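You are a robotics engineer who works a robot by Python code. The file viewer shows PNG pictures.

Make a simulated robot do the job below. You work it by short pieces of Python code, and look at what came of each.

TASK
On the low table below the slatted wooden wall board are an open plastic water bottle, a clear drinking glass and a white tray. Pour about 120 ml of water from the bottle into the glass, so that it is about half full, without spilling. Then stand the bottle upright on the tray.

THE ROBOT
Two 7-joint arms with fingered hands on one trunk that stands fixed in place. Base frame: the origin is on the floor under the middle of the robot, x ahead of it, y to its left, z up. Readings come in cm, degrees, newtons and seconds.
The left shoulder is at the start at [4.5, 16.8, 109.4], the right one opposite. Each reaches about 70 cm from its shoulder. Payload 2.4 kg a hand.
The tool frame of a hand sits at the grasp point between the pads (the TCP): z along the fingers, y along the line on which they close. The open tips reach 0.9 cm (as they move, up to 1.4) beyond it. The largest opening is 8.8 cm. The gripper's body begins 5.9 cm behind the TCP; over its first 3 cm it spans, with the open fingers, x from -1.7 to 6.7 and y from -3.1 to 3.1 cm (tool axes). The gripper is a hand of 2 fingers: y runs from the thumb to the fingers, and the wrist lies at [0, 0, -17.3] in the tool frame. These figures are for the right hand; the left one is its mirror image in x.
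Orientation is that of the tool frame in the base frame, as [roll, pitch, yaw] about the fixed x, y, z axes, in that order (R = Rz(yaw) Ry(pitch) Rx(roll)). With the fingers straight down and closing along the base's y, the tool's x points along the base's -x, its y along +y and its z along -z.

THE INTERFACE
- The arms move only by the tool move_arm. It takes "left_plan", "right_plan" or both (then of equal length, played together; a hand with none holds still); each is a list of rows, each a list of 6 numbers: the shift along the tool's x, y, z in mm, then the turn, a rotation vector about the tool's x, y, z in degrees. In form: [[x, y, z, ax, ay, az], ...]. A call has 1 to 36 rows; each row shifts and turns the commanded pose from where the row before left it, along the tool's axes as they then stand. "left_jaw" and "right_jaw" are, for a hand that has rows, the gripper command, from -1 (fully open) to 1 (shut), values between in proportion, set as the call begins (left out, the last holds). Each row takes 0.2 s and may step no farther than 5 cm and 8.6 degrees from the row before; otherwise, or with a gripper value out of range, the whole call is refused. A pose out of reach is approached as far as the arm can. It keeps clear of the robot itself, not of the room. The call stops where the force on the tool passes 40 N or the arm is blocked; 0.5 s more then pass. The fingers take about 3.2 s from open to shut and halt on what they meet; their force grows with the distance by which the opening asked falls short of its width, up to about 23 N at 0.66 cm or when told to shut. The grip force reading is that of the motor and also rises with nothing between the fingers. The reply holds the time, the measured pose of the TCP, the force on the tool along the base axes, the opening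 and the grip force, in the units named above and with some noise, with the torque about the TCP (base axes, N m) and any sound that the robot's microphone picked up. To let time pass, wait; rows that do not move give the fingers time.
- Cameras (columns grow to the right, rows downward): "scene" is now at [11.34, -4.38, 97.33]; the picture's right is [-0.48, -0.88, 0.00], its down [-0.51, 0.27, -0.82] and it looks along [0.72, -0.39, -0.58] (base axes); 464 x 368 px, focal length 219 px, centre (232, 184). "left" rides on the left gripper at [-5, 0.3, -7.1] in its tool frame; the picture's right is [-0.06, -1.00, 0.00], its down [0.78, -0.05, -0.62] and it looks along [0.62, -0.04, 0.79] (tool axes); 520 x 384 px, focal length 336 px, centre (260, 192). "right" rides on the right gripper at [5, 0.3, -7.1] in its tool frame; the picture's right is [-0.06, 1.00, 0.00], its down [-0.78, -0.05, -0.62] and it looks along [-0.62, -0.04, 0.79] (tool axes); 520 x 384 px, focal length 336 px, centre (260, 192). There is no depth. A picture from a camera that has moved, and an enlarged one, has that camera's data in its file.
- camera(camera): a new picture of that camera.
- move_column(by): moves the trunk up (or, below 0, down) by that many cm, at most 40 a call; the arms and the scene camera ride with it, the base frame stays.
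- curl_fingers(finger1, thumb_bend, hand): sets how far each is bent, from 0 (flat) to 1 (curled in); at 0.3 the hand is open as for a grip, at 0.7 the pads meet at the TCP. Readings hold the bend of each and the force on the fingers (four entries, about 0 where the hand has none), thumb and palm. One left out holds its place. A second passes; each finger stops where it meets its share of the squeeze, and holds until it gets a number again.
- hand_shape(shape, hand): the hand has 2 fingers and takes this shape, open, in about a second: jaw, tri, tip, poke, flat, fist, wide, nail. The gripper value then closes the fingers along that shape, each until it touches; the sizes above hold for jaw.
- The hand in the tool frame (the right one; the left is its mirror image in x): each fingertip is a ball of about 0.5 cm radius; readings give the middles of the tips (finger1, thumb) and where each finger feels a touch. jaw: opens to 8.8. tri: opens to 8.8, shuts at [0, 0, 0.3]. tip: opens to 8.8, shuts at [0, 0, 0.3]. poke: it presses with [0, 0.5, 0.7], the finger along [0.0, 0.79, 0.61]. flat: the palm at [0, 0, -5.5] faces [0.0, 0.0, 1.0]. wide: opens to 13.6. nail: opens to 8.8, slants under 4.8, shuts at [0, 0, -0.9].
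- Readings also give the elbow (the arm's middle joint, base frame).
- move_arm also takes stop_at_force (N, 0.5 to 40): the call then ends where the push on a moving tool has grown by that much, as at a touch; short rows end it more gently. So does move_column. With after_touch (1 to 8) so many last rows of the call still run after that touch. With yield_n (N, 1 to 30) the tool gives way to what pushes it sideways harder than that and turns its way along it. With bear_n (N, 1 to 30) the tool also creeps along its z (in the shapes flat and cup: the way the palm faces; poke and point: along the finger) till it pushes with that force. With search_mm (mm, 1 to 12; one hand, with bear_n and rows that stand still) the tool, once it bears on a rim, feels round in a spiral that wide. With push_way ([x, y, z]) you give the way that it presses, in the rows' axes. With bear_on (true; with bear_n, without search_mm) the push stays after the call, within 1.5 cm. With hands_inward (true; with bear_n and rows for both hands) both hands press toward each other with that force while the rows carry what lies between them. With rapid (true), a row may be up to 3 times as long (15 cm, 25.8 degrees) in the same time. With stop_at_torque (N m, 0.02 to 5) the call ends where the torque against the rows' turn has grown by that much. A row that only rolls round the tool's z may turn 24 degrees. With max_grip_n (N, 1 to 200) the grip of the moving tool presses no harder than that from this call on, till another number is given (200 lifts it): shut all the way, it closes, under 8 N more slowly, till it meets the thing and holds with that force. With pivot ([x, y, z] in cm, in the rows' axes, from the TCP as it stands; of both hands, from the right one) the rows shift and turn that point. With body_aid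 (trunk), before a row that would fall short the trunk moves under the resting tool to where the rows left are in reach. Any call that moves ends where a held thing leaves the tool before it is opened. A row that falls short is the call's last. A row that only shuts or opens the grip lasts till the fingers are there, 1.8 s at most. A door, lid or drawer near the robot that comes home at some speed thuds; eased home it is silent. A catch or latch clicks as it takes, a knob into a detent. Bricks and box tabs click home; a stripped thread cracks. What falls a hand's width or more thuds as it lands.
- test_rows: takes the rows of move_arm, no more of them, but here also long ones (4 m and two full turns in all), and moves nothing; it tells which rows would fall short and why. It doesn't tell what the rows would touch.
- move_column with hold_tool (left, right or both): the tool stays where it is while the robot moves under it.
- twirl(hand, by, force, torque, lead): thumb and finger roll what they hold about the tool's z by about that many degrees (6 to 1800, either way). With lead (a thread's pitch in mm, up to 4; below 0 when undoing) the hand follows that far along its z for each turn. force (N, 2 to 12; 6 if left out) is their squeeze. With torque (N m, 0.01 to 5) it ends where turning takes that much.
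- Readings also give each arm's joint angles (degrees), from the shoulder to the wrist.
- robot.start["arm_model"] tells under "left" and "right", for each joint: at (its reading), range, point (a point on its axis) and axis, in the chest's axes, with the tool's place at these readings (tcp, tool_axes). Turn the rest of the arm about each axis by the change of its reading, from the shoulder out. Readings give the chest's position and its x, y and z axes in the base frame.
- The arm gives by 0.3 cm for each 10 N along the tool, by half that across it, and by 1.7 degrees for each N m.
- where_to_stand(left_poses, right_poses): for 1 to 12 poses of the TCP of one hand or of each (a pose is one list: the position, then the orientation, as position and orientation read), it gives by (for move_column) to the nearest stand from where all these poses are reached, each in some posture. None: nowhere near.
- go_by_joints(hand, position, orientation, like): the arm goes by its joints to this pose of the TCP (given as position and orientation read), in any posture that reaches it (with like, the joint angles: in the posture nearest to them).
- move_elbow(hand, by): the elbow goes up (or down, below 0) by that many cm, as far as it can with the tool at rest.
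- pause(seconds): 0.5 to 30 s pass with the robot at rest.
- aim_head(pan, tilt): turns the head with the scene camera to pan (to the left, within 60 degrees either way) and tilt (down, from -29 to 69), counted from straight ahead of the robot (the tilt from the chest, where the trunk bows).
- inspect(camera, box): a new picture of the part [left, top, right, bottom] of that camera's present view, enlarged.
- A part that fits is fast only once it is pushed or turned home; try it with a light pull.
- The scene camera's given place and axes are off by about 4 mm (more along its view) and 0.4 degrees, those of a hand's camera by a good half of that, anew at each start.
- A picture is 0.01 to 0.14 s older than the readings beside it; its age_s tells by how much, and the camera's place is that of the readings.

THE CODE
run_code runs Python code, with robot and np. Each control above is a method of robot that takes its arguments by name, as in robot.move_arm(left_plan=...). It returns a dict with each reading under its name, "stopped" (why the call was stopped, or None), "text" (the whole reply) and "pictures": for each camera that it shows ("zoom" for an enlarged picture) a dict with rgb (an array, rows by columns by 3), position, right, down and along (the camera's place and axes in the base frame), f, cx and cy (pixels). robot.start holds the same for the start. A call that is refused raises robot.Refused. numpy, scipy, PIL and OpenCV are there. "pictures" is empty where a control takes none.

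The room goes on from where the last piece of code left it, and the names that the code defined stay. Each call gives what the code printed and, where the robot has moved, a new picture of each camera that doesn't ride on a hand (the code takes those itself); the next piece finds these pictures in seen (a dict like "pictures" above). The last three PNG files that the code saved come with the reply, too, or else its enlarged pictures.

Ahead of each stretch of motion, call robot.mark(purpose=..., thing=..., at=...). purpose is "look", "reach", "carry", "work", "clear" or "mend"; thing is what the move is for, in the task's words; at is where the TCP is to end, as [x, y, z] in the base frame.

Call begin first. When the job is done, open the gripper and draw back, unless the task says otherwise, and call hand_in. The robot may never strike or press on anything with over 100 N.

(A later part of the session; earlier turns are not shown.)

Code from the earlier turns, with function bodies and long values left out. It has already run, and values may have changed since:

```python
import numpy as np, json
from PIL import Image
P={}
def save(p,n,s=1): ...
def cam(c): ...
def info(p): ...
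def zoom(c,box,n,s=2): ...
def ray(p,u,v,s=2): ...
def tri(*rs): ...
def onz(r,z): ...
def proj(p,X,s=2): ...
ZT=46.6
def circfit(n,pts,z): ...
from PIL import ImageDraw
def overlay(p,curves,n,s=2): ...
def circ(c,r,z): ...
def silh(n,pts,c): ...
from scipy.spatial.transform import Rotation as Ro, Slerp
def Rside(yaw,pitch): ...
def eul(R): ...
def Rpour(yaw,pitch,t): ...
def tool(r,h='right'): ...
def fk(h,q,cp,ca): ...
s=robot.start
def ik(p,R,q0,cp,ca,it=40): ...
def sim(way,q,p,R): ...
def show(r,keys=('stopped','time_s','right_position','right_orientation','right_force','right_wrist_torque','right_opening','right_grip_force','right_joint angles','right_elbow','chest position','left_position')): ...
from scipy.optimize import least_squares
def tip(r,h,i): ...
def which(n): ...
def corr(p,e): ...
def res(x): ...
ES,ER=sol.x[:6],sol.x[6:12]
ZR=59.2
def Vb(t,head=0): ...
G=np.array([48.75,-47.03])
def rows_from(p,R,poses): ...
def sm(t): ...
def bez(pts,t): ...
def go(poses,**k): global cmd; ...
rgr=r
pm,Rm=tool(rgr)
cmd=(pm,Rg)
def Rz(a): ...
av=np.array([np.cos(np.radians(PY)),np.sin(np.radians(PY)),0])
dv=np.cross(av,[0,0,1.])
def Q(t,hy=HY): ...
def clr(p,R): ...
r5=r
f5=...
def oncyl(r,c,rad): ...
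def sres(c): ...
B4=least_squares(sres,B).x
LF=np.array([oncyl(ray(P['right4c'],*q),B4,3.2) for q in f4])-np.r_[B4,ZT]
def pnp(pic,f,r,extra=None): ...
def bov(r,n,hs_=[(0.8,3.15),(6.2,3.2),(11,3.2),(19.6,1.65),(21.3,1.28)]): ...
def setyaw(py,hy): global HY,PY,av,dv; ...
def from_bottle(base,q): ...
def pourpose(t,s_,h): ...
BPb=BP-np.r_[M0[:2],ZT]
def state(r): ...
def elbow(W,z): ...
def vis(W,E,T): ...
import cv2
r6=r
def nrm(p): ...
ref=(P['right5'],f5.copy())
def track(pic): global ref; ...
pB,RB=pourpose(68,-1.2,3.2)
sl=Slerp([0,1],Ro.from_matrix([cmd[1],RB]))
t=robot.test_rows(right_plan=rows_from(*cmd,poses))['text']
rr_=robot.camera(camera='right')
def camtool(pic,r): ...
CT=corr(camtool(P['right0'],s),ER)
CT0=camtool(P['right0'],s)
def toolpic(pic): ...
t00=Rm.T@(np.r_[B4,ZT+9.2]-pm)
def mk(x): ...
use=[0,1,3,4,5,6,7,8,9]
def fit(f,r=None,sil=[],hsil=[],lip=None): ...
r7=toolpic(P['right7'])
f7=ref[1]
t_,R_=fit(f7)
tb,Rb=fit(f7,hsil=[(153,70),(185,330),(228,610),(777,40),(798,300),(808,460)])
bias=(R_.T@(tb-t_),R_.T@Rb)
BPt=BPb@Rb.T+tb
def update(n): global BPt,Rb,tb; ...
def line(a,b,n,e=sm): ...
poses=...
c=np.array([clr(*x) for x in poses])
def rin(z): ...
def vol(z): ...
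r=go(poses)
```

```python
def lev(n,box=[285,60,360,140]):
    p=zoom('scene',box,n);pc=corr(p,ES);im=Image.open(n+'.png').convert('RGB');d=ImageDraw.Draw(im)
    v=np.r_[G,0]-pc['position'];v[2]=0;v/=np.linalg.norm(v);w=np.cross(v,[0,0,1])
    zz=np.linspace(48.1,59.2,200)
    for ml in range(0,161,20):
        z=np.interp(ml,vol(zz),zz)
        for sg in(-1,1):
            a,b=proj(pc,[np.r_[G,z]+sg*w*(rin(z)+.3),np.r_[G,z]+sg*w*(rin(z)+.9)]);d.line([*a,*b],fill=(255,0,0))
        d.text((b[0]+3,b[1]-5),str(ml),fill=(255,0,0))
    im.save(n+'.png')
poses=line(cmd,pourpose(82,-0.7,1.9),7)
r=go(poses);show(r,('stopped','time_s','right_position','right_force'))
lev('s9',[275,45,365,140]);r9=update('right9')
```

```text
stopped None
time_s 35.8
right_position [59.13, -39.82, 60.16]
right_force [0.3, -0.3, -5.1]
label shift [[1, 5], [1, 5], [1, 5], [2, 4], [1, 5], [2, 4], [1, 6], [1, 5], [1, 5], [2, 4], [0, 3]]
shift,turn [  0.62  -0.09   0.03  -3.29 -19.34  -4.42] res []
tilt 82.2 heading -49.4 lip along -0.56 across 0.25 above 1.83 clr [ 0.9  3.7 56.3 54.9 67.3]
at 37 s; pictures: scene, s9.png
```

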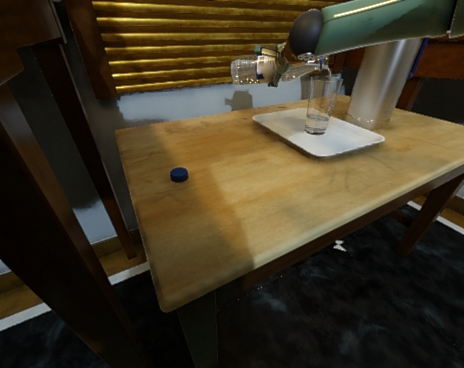

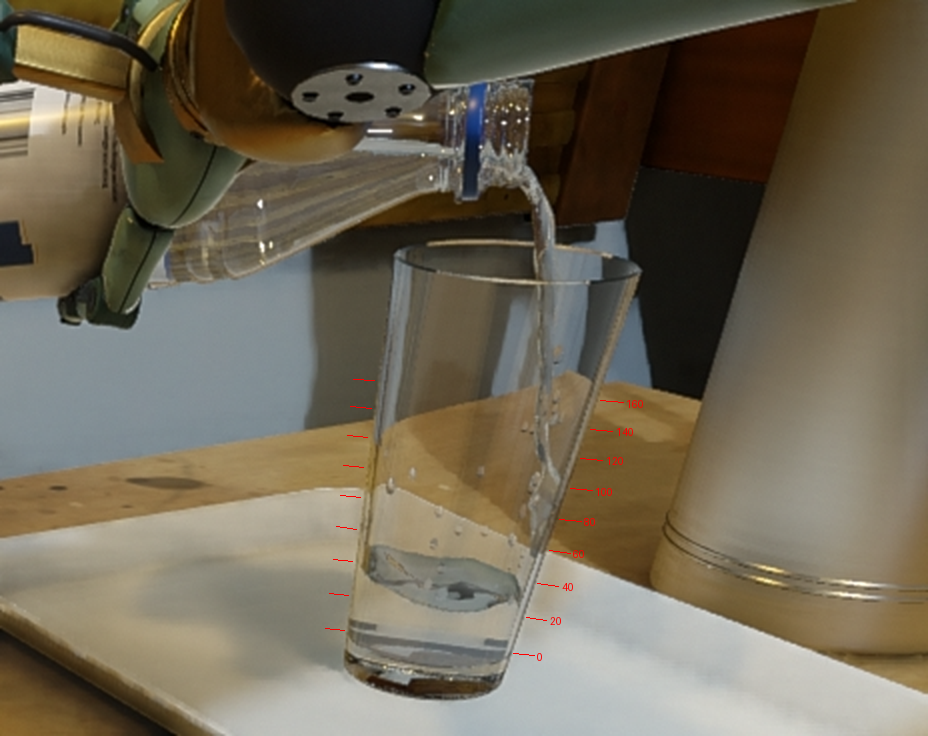

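```python
lev('s10',[275,45,365,140])
```

```text
at 41 s; pictures: s10.png
```

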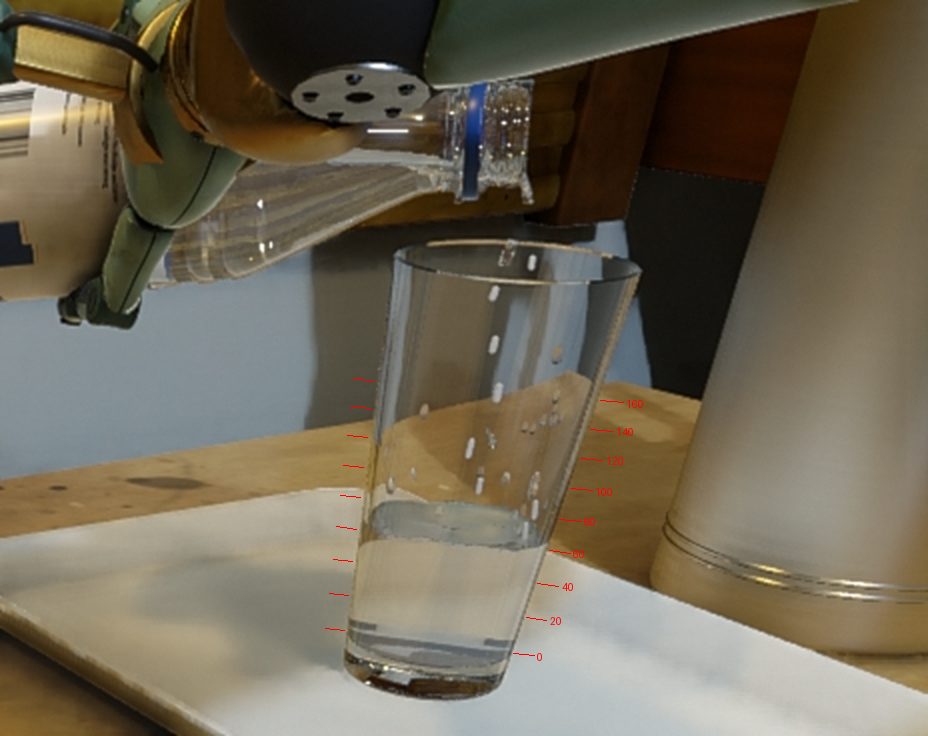

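```python
def tiltmore(dt):
    L=np.r_[G,ZR+1.85]-0.6*dv;q=Ro.from_rotvec(av*np.radians(dt)).as_matrix();return L+q@(cmd[0]-L),q@cmd[1]
r=go(line(cmd,tiltmore(2.2),5));show(r,('stopped','time_s','right_position','right_force'))
lev('s11',[275,45,365,140])
```

```text
stopped None
time_s 45.7
right_position [59.1, -39.8, 60.55]
right_force [-0.3, 0.4, -3.6]
at 46 s; pictures: scene, s11.png
```

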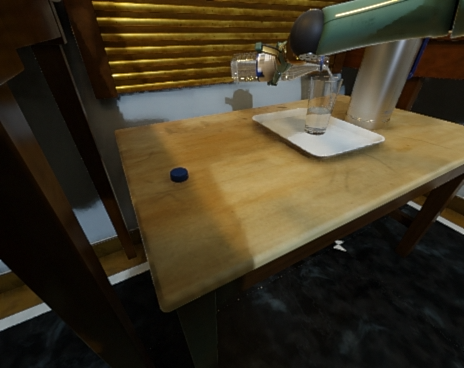

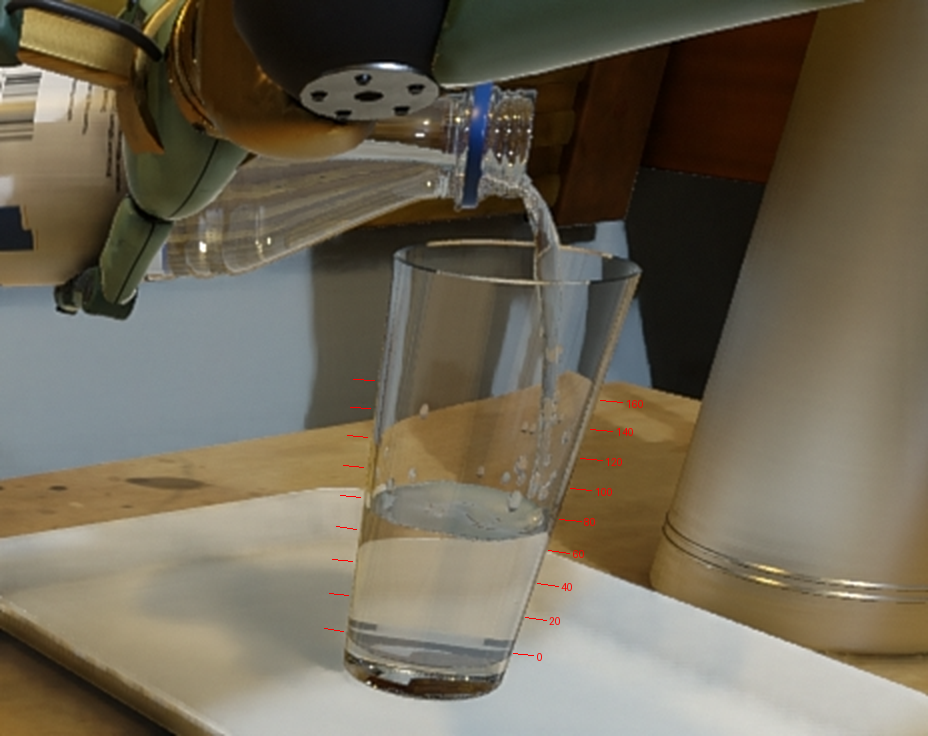

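```python
lev('s12',[275,45,365,140]);r12=update('right12')
```

```text
label shift [[3, 13], [4, 15], [4, 14], [5, 12], [5, 14], [5, 12], [4, 15], [4, 14], [3, 13], [5, 9], [1, 9]]
shift,turn [  0.6   -0.08   0.    -3.22 -18.08  -4.18] res []
tilt 85.1 heading -48.7 lip along -0.65 across 0.39 above 1.69 clr [ 1.   3.9 57.1 55.3 67.3]
at 49 s; pictures: s12.png
```

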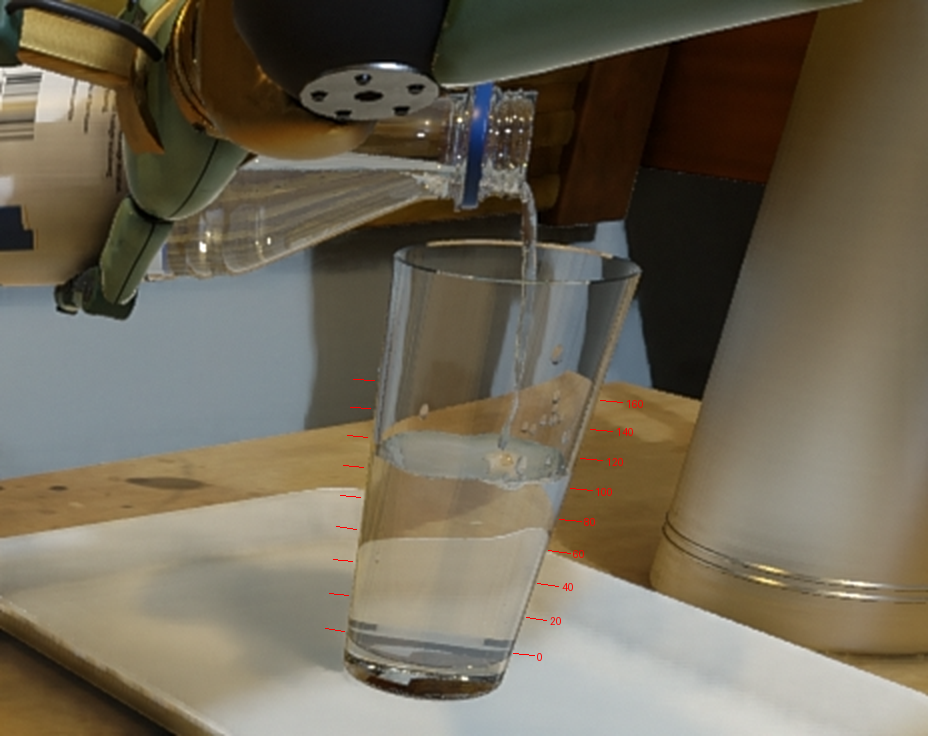

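```python
a=tiltmore(-12);a=(a[0]+[0,0,.9],a[1]);b=tiltmore(-30);b=(b[0]+[0,0,4.3]-1.0*dv,b[1])
r=go(line(cmd,a,4,lambda u:u)+line(a,b,6,lambda u:1-(1-u)**1.5));show(r,('stopped','time_s','right_position','right_force','right_opening'))
lev('s13',[275,45,365,140]);r13=update('right13')
```

```text
stopped None
time_s 55.4
right_position [58.47, -40.25, 58.89]
right_force [-0.3, -0.5, -3.0]
right_opening 4.75
label shift [[-2, -24], [-2, -26], [-3, -25], [-6, -22], [-4, -25], [-5, -22], [-2, -26], [84, 36], [-1, -23], [-5, -16], [-8, -81]]
shift,turn [ 1.11 -0.65  0.14  8.72 -9.18 -1.37] res []
tilt 58.4 heading -37.6 lip along -1.63 across 2.03 above 4.80 clr [ 2.2  4.8 51.5 54.3 65. ]
at 56 s; pictures: scene, s13.png
```

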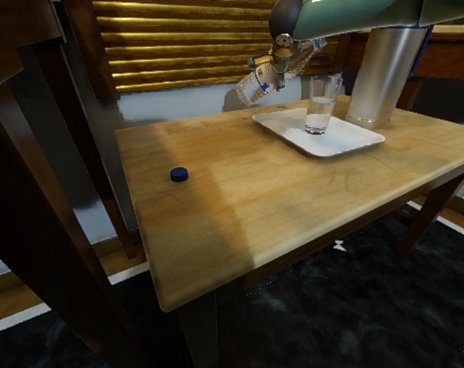

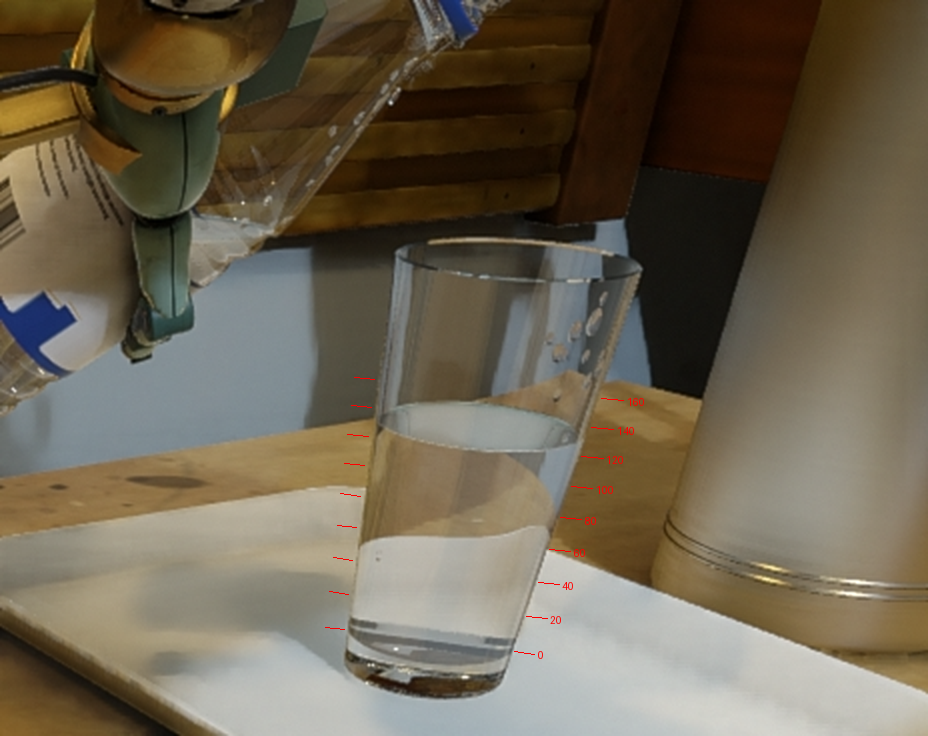

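```python
f=ref[1].copy();f[7]+=np.array([-2,-24])-[84,36];ref=(ref[0],f)
r13=update('right13');save(P['right13'],'right13.png',2)
zoom('scene',[220,10,390,165],'s14');bov(r13,'s14')
# tray floor outline from first pictures
for q in [(200,118),(770,112),(803,150),(857,645),(840,657),(650,660)]:print(onz(ray(P['rtc'],*q),47.1))
T=np.array([56.6,-42.0]);overlay(P['rtc'],[circ(T,3.15,47.1),circ(G,2.46,47.1)],'tray.png')
```

```text
label shift [[0, 0], [0, 0], [0, 0], [0, 0], [0, 0], [0, 0], [0, 0], [0, 0], [0, 0], [0, 0], [0, 0]]
shift,turn [  0.66  -0.09   0.05  -3.   -19.94  -4.5 ] res []
tilt 54.0 heading -50.0 lip along -1.70 across 0.06 above 6.22 clr [ 2.8  4.8 51.6 54.3 65.9]
[ 38.12 -54.11  47.1 ]
[ 38.9  -37.83  47.1 ]
[ 40.19 -37.07  47.1 ]
[ 60.76 -38.01  47.1 ]
[ 61.35 -38.7   47.1 ]
[ 61.09 -45.67  47.1 ]
at 56 s; pictures: right13.png, s14.png, tray.png
```

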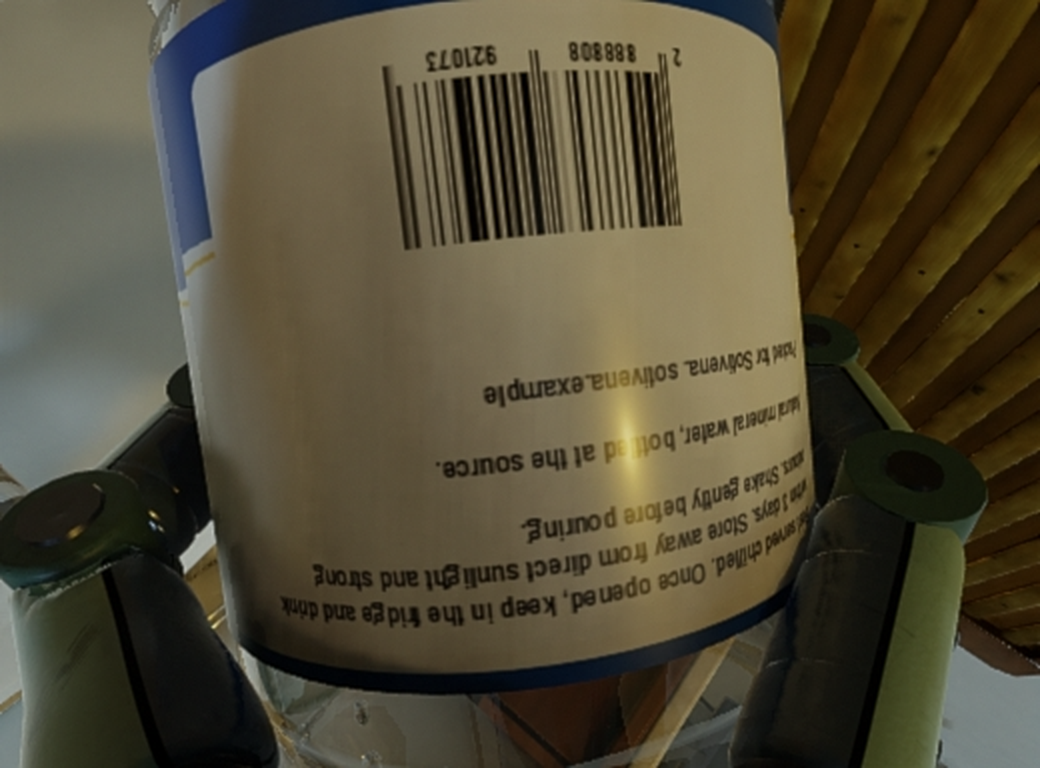

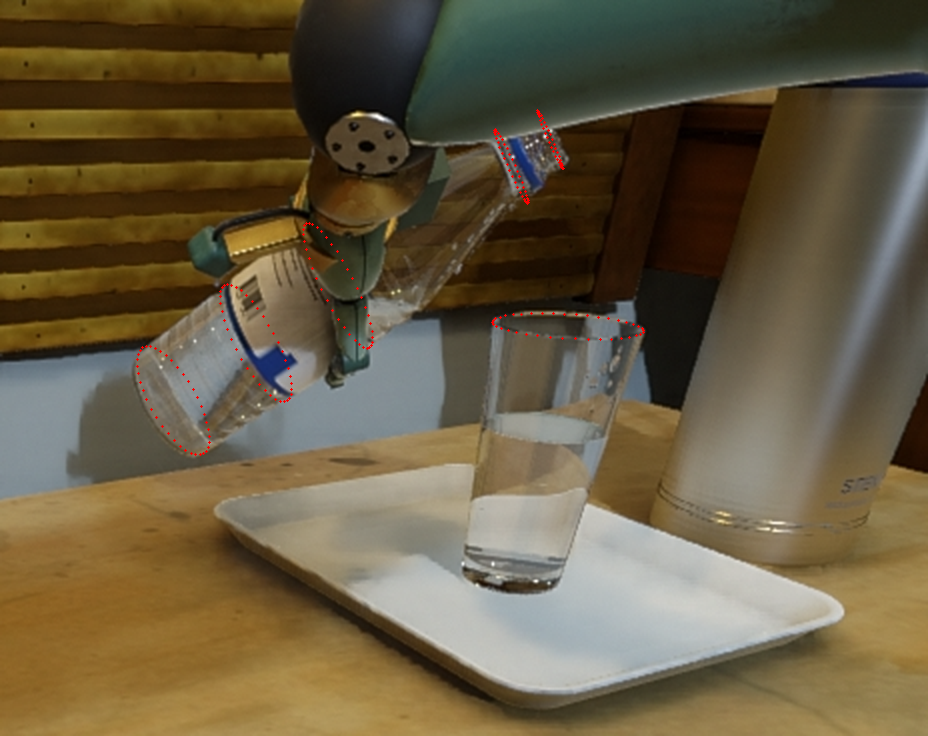

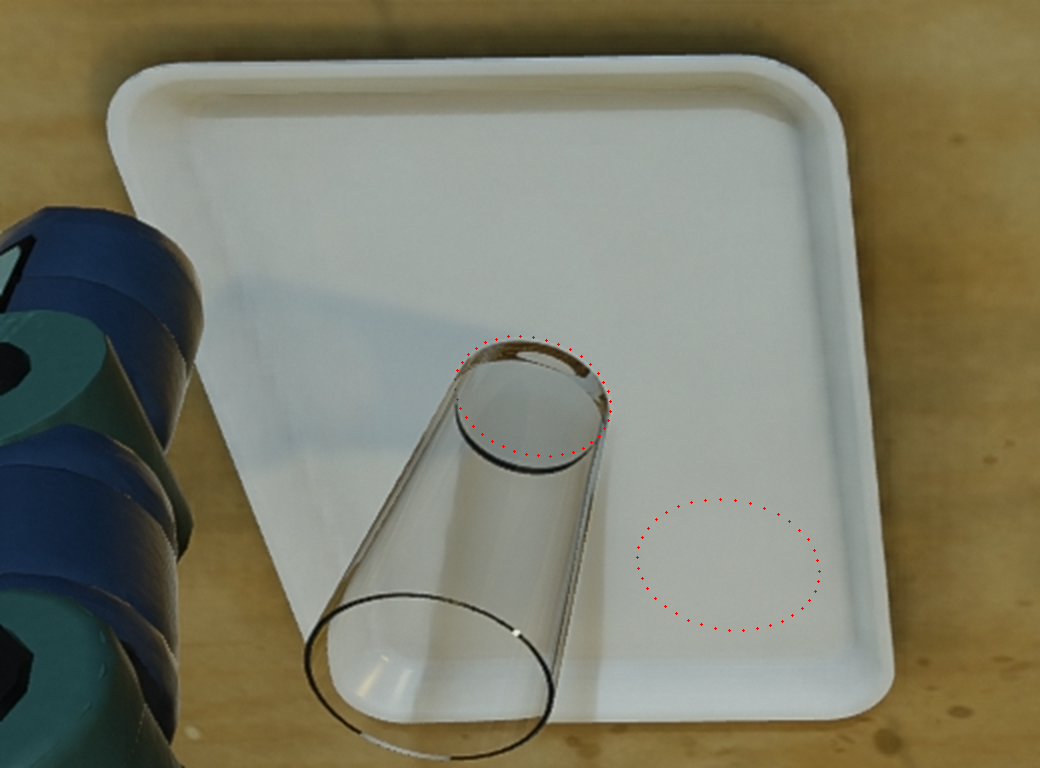

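```python
T=np.array([56.9,-42.0]);qT=Rz(-55+10)
hov=from_bottle(np.r_[T,49.2],qT);print(hov[0],hov[1].round(2))
poses=line(cmd,hov,14)
poses=[(p+np.array([0,0,1.2])*np.sin(np.pi*sm(u)),R) for (p,R),u in zip(poses,np.arange(1,15)/14)]
c=np.array([clr(*x) for x in poses]);print(c[:,:3].T)
t=robot.test_rows(right_plan=rows_from(*cmd,poses+[from_bottle(np.r_[T,46.8],qT)]))['text'];print(t)
if 'every row' in t and c[:,0].min()>2 and c[:,1].min()>0.5 and c[:,2].min()>49:
    robot.mark(purpose='carry',thing='water bottle',at=(hov[0]-[0,0,2.1]).round(1).tolist())
    r=go(poses);show(r);r15=update('right15');save(P['right15'],'right15.png',2)
    zoom('scene',[220,0,360,150],'s15');bov(r15,'s15')
```

```text
[ 57.45951729 -42.76241487  58.54210942] [[-0.24  0.86  0.45]
 [ 0.5   0.5  -0.71]
 [-0.84  0.06 -0.55]]
[[ 2.9  3.1  3.3  3.5  3.7  3.8  3.9  3.8  3.7  3.5  3.3  3.2  3.1  3.1]
 [ 4.9  5.   4.8  4.2  3.6  3.   2.5  2.1  1.7  1.5  1.4  1.3  1.2  1.2]
 [51.5 51.4 51.3 51.1 51.  50.8 50.5 50.3 50.  49.7 49.5 49.3 49.2 49.2]]
every row is in reach
right fingertips at the last pose, as now bent (base frame): [[60.1, -41.7, 56.0], [55.0, -44.6, 55.8]]
stopped None
time_s 58.7
right_position [57.48, -42.94, 58.41]
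right_orientation [173.6, 56.6, 114.7]
right_force [-0.1, -0.1, -3.1]
right_wrist_torque [-0.01, -0.03, -0.01]
right_opening 4.71
right_grip_force 15.0
right_joint angles [95.3, 59.0, -90.0, 83.7, 24.4, -76.6, 12.8]
right_elbow [26.58, -38.47, 74.84]
chest position [9.39, -0.13, 79.52]
left_position [35.73, -1.94, 82.47]
label shift [[8, 1], [7, 3], [8, 5], [9, 3], [9, 2], [9, 3], [6, 4], [5, 4], [5, 5], [-11, 1], [4, 0]]
shift,turn [  0.77  -0.25   0.06  -0.05 -17.35  -2.14] res []
tilt 3.1 heading 5.0 lip along -8.33 across 2.86 above 10.97 clr [ 2.9  1.2 48.8 55.9 60.1]
at 59 s; pictures: scene, right15.png, s15.png
```

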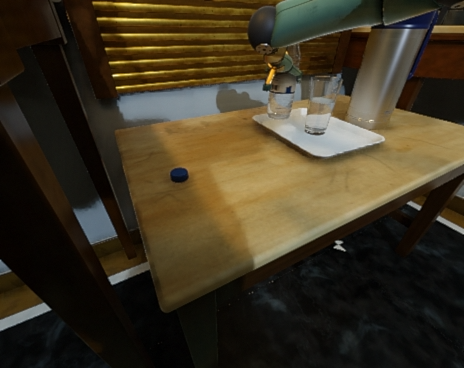

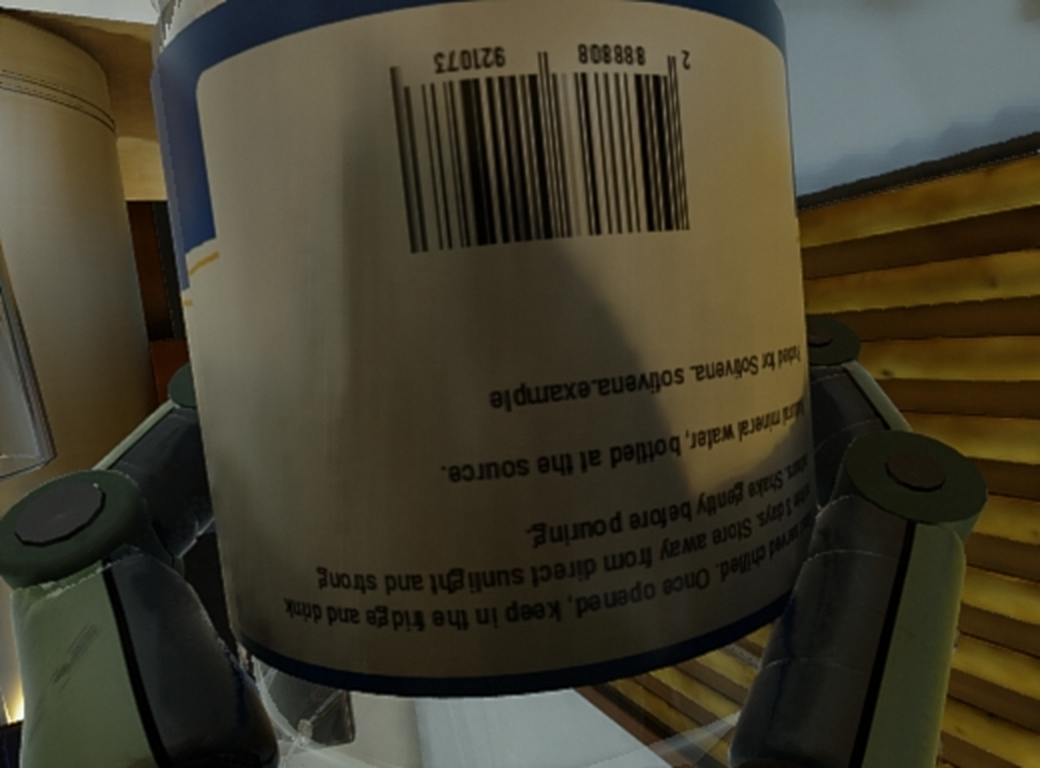

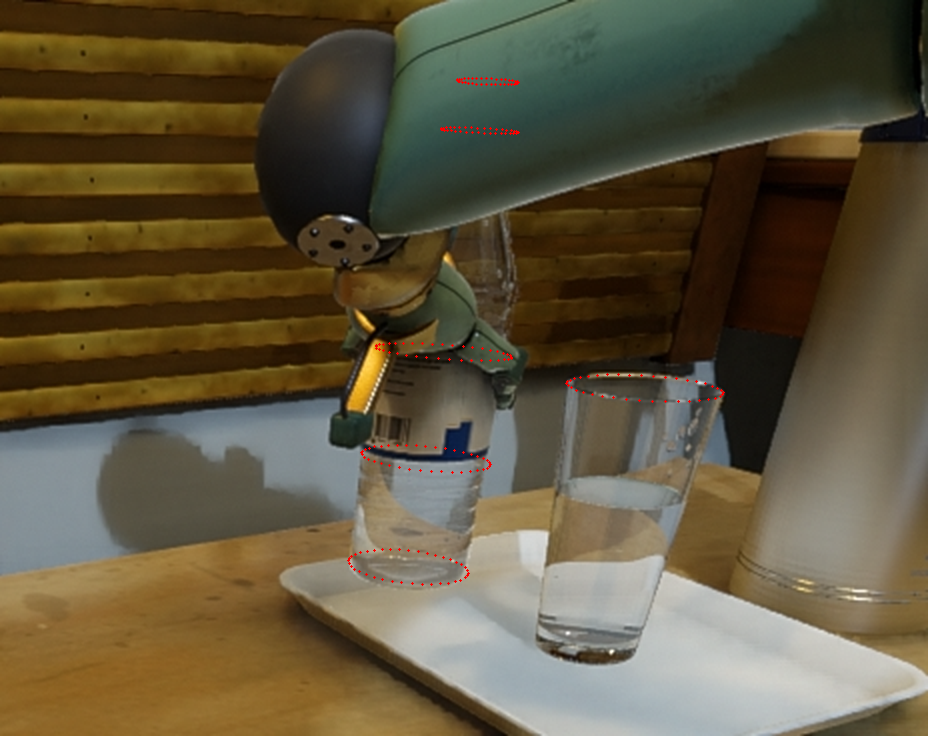

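```python
f=ref[1].copy();f[9]+=np.array([3,3])-[-11,1];ref=(ref[0],f)
tb,Rb=fit(f,hsil=[(158,70),(189,330),(229,610),(785,40),(803,300),(812,460)]);BPt=BPb@Rb.T+tb;state(r15)
p,R=tool(r15);print('base',p+R@tb,'axis',R@Rb[:,2])
a=from_bottle(np.r_[T,47.8],qT);b=from_bottle(np.r_[T,46.6],qT)
print(clr(*a),clr(*b),Ro.from_matrix(cmd[1].T@a[1]).as_rotvec(degrees=True))
if np.degrees(Ro.from_matrix(cmd[1].T@a[1]).magnitude())<4:
    r=go(line(cmd,a,4,lambda u:u)+line(a,b,8,lambda u:u),stop_at_force=3);show(r)
    r16=update('right16');p,R=tool(r16);print('base',p+R@tb,'axis',R@Rb[:,2]);save(P['right16'],'right16.png',2)
    zoom('scene',[240,40,350,145],'s16');overlay(corr(P['s16'],ES),[circ(T,2.7,47.1)],'s16.png')
```

```text
shift,turn [ 6.300e-01 -4.000e-02 -2.000e-02 -3.200e+00 -2.061e+01 -4.180e+00] res [-1.   0.8  0.9 -0.4  0.3  0.1]
tilt 0.8 heading -38.2 lip along -8.27 across 1.74 above 11.16 clr [ 3.1  1.2 49.  55.9 60.2]
base [ 57.07392188 -41.94020753  49.07717406] axis [-0.00880401 -0.0111691   0.99989887]
[ 3.1  1.2 47.8 54.6 60.1] [ 3.1  1.3 46.6 53.4 60.1] [ 0.14925988 -0.17824543 -0.3864756 ]
stopped stopped in row 12 (right hand): the force on the tool changed by as much as was asked; the commanded pose now lies on the row's line, as far along as the tool got
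time_s 61.9
right_position [57.44, -42.79, 55.97]
right_orientation [174.3, 56.8, 115.2]
right_force [-0.3, 0.3, -1.0]
right_wrist_torque [0.0, -0.02, -0.02]
right_opening 4.71
right_grip_force 14.9
right_joint angles [92.3, 57.6, -90.5, 81.5, 22.4, -74.9, 15.1]
right_elbow [26.95, -37.9, 73.88]
chest position [9.37, -0.11, 79.52]
left_position [35.73, -1.94, 82.47]
label shift [[2, 3], [2, 4], [2, 4], [2, 4], [2, 4], [2, 4], [2, 4], [2, 4], [2, 4], [1, 4], [1, 4]]
shift,turn [ 6.600e-01 -6.000e-02  1.000e-02 -2.680e+00 -1.925e+01 -3.930e+00] res []
tilt 0.7 heading 7.5 lip along -8.72 across 2.42 above 8.85 clr [ 3.   1.2 46.7 53.6 60.1]
base [ 56.80274295 -41.91718987  46.76371058] axis [ 0.00169266 -0.01288725  0.99991552]
at 62 s; pictures: scene, right16.png, s16.png
```

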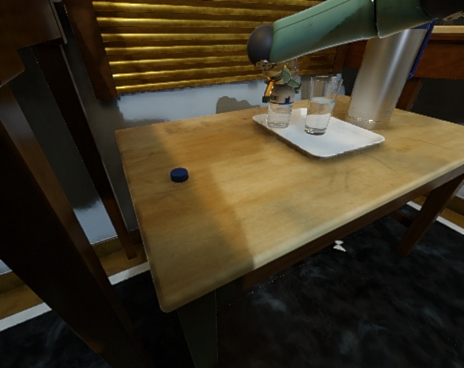

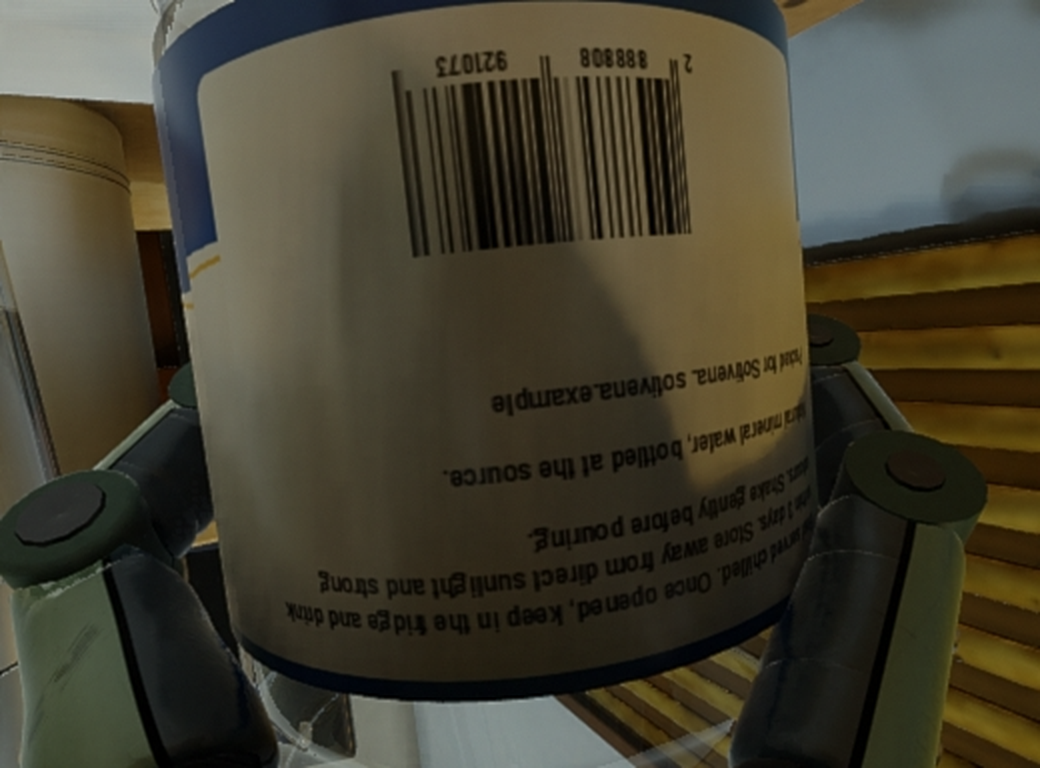

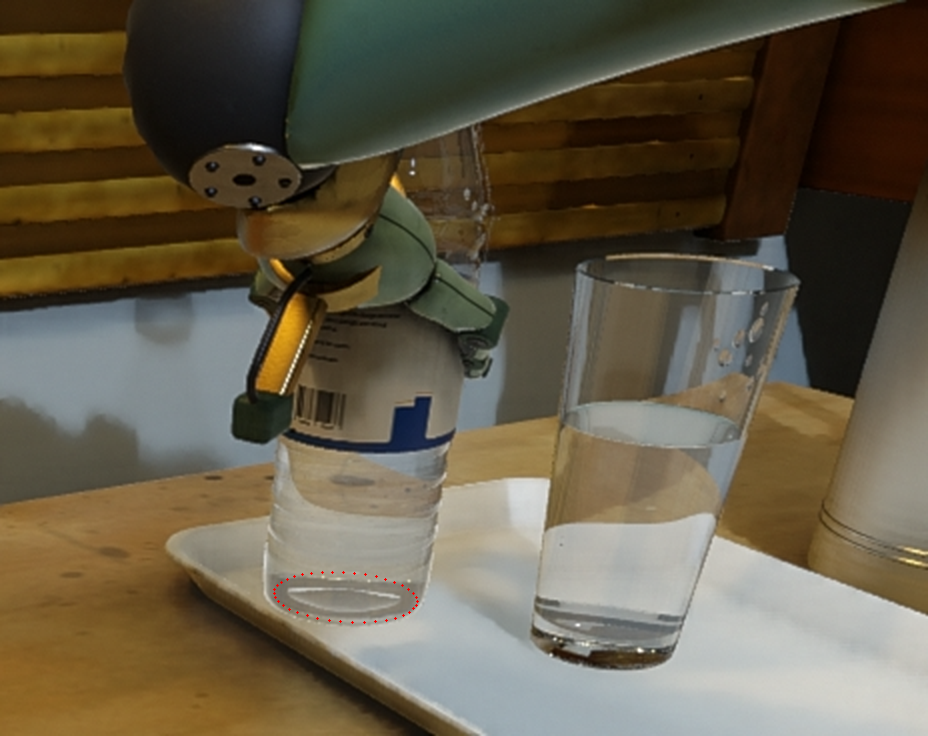

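```python
cmd=tool(r16)
end=(cmd[0]-13*cmd[1][:,2]+[0,0,1.5],cmd[1])
poses=line(cmd,end,11)
print([clr(*x)[1] for x in poses],end[0])
t=robot.test_rows(right_plan=rows_from(*cmd,poses))['text'];print(t)
if 'every row' in t and min(clr(*x)[1] for x in poses)>0.7:
    robot.mark(purpose='clear',thing='water bottle',at=end[0].round(1).tolist())
    r=robot.move_arm(right_plan=[[0]*6]*5,right_jaw=-0.85);show(r,('stopped','right_opening','right_force','right_finger forces'))
    if r['right_opening']>7.5:
        r=go(poses);print(r['text'])
zoom('scene',[230,20,400,165],'s17');lev('s18')
```

```text
[np.float64(1.1), np.float64(0.9), np.float64(0.8), np.float64(1.0), np.float64(1.8), np.float64(3.3), np.float64(4.9), np.float64(6.4), np.float64(7.6), np.float64(8.4), np.float64(8.7)] [ 51.56541716 -33.62324579  64.66955525]
every row is in reach
right fingertips at the last pose, as now bent (base frame): [[54.2, -32.4, 64.6], [49.1, -35.4, 64.3]]
stopped None
right_opening 8.05
right_force [0.6, -0.2, 0.5]
right_finger forces [0.2, 0.1, 0.0, 0.0, 0.1, 0.0]
time_s: 66.3
left_position: [35.72, -1.93, 82.48]
left_orientation: [179.9, -0.1, -179.9]
left_force: [0.3, 0.6, 0.3]
left_wrist_torque: [0.03, -0.03, 0.02]
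left_opening: 8.77
left_grip_force: 0.1
left_shape: jaw
left_bend: [0.3, 0.3]
left_finger forces: [0.1, 0.0, 0.1, 0.0, 0.0, 0.0]
left_fingertips: [[0.01, 4.85, 0.35], [0.06, -5.09, 0.31]]
left_joint angles: [128.5, 12.9, -63.0, 101.3, -64.8, 115.3, 8.3]
left_elbow: [36.08, 20.46, 88.26]
right_position: [51.48, -33.65, 64.56]
right_orientation: [174.3, 56.8, 115.2]
right_force: [-0.3, 0.9, -0.1]
right_wrist_torque: [0.0, 0.0, 0.02]
right_opening: 8.05
right_grip_force: 0.0
right_shape: jaw
right_bend: [0.33, 0.34]
right_finger forces: [0.0, 0.0, 0.0, 0.0, 0.0, 0.0]
right_fingertips: [[-0.02, 4.65, 0.36], [0.01, -4.59, 0.29]]
right_joint angles: [98.4, 61.3, -84.7, 113.3, 27.3, -104.9, 17.3]
right_elbow: [26.1, -38.96, 76.03]
right joints allow a turn about the tool's z of: [250.0, -210.0]
trunk travel left (down, up): [-2.5, 82.5]
chest position: [9.35, -0.09, 79.52]
chest axes: [[0.9329, 0.0004, -0.36], [0.0, 1.0, 0.0011], [0.36, -0.0011, 0.9329]]
head pan, tilt: [-28.5, 35.0]
at 66 s; pictures: scene, s17.png, s18.png
```

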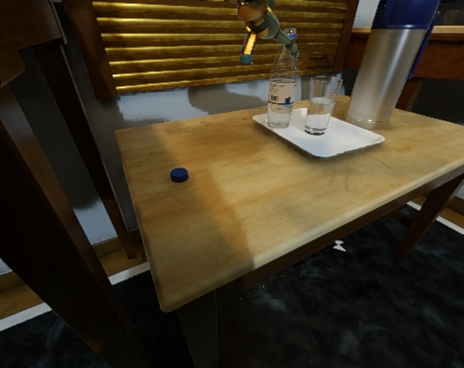

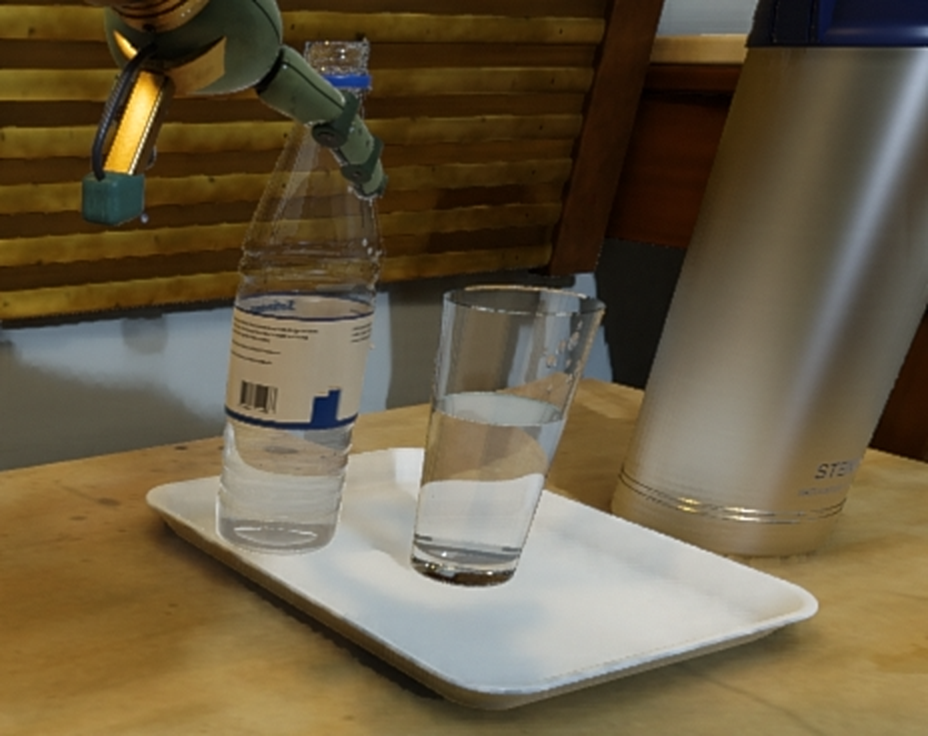

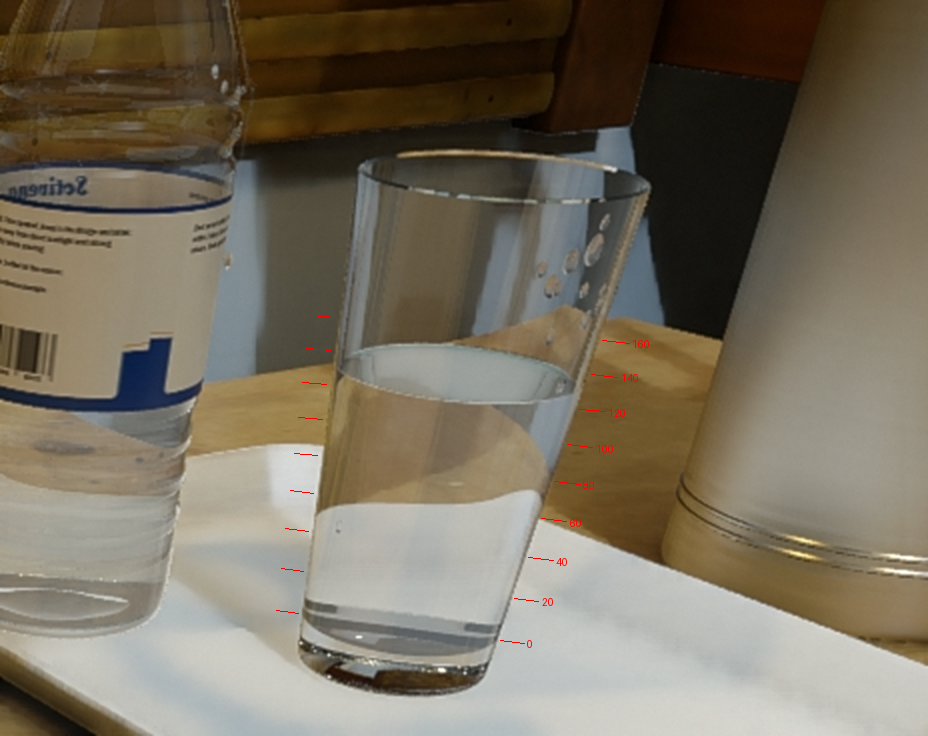

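Request:
hand_in()

```text
Handed in.
```

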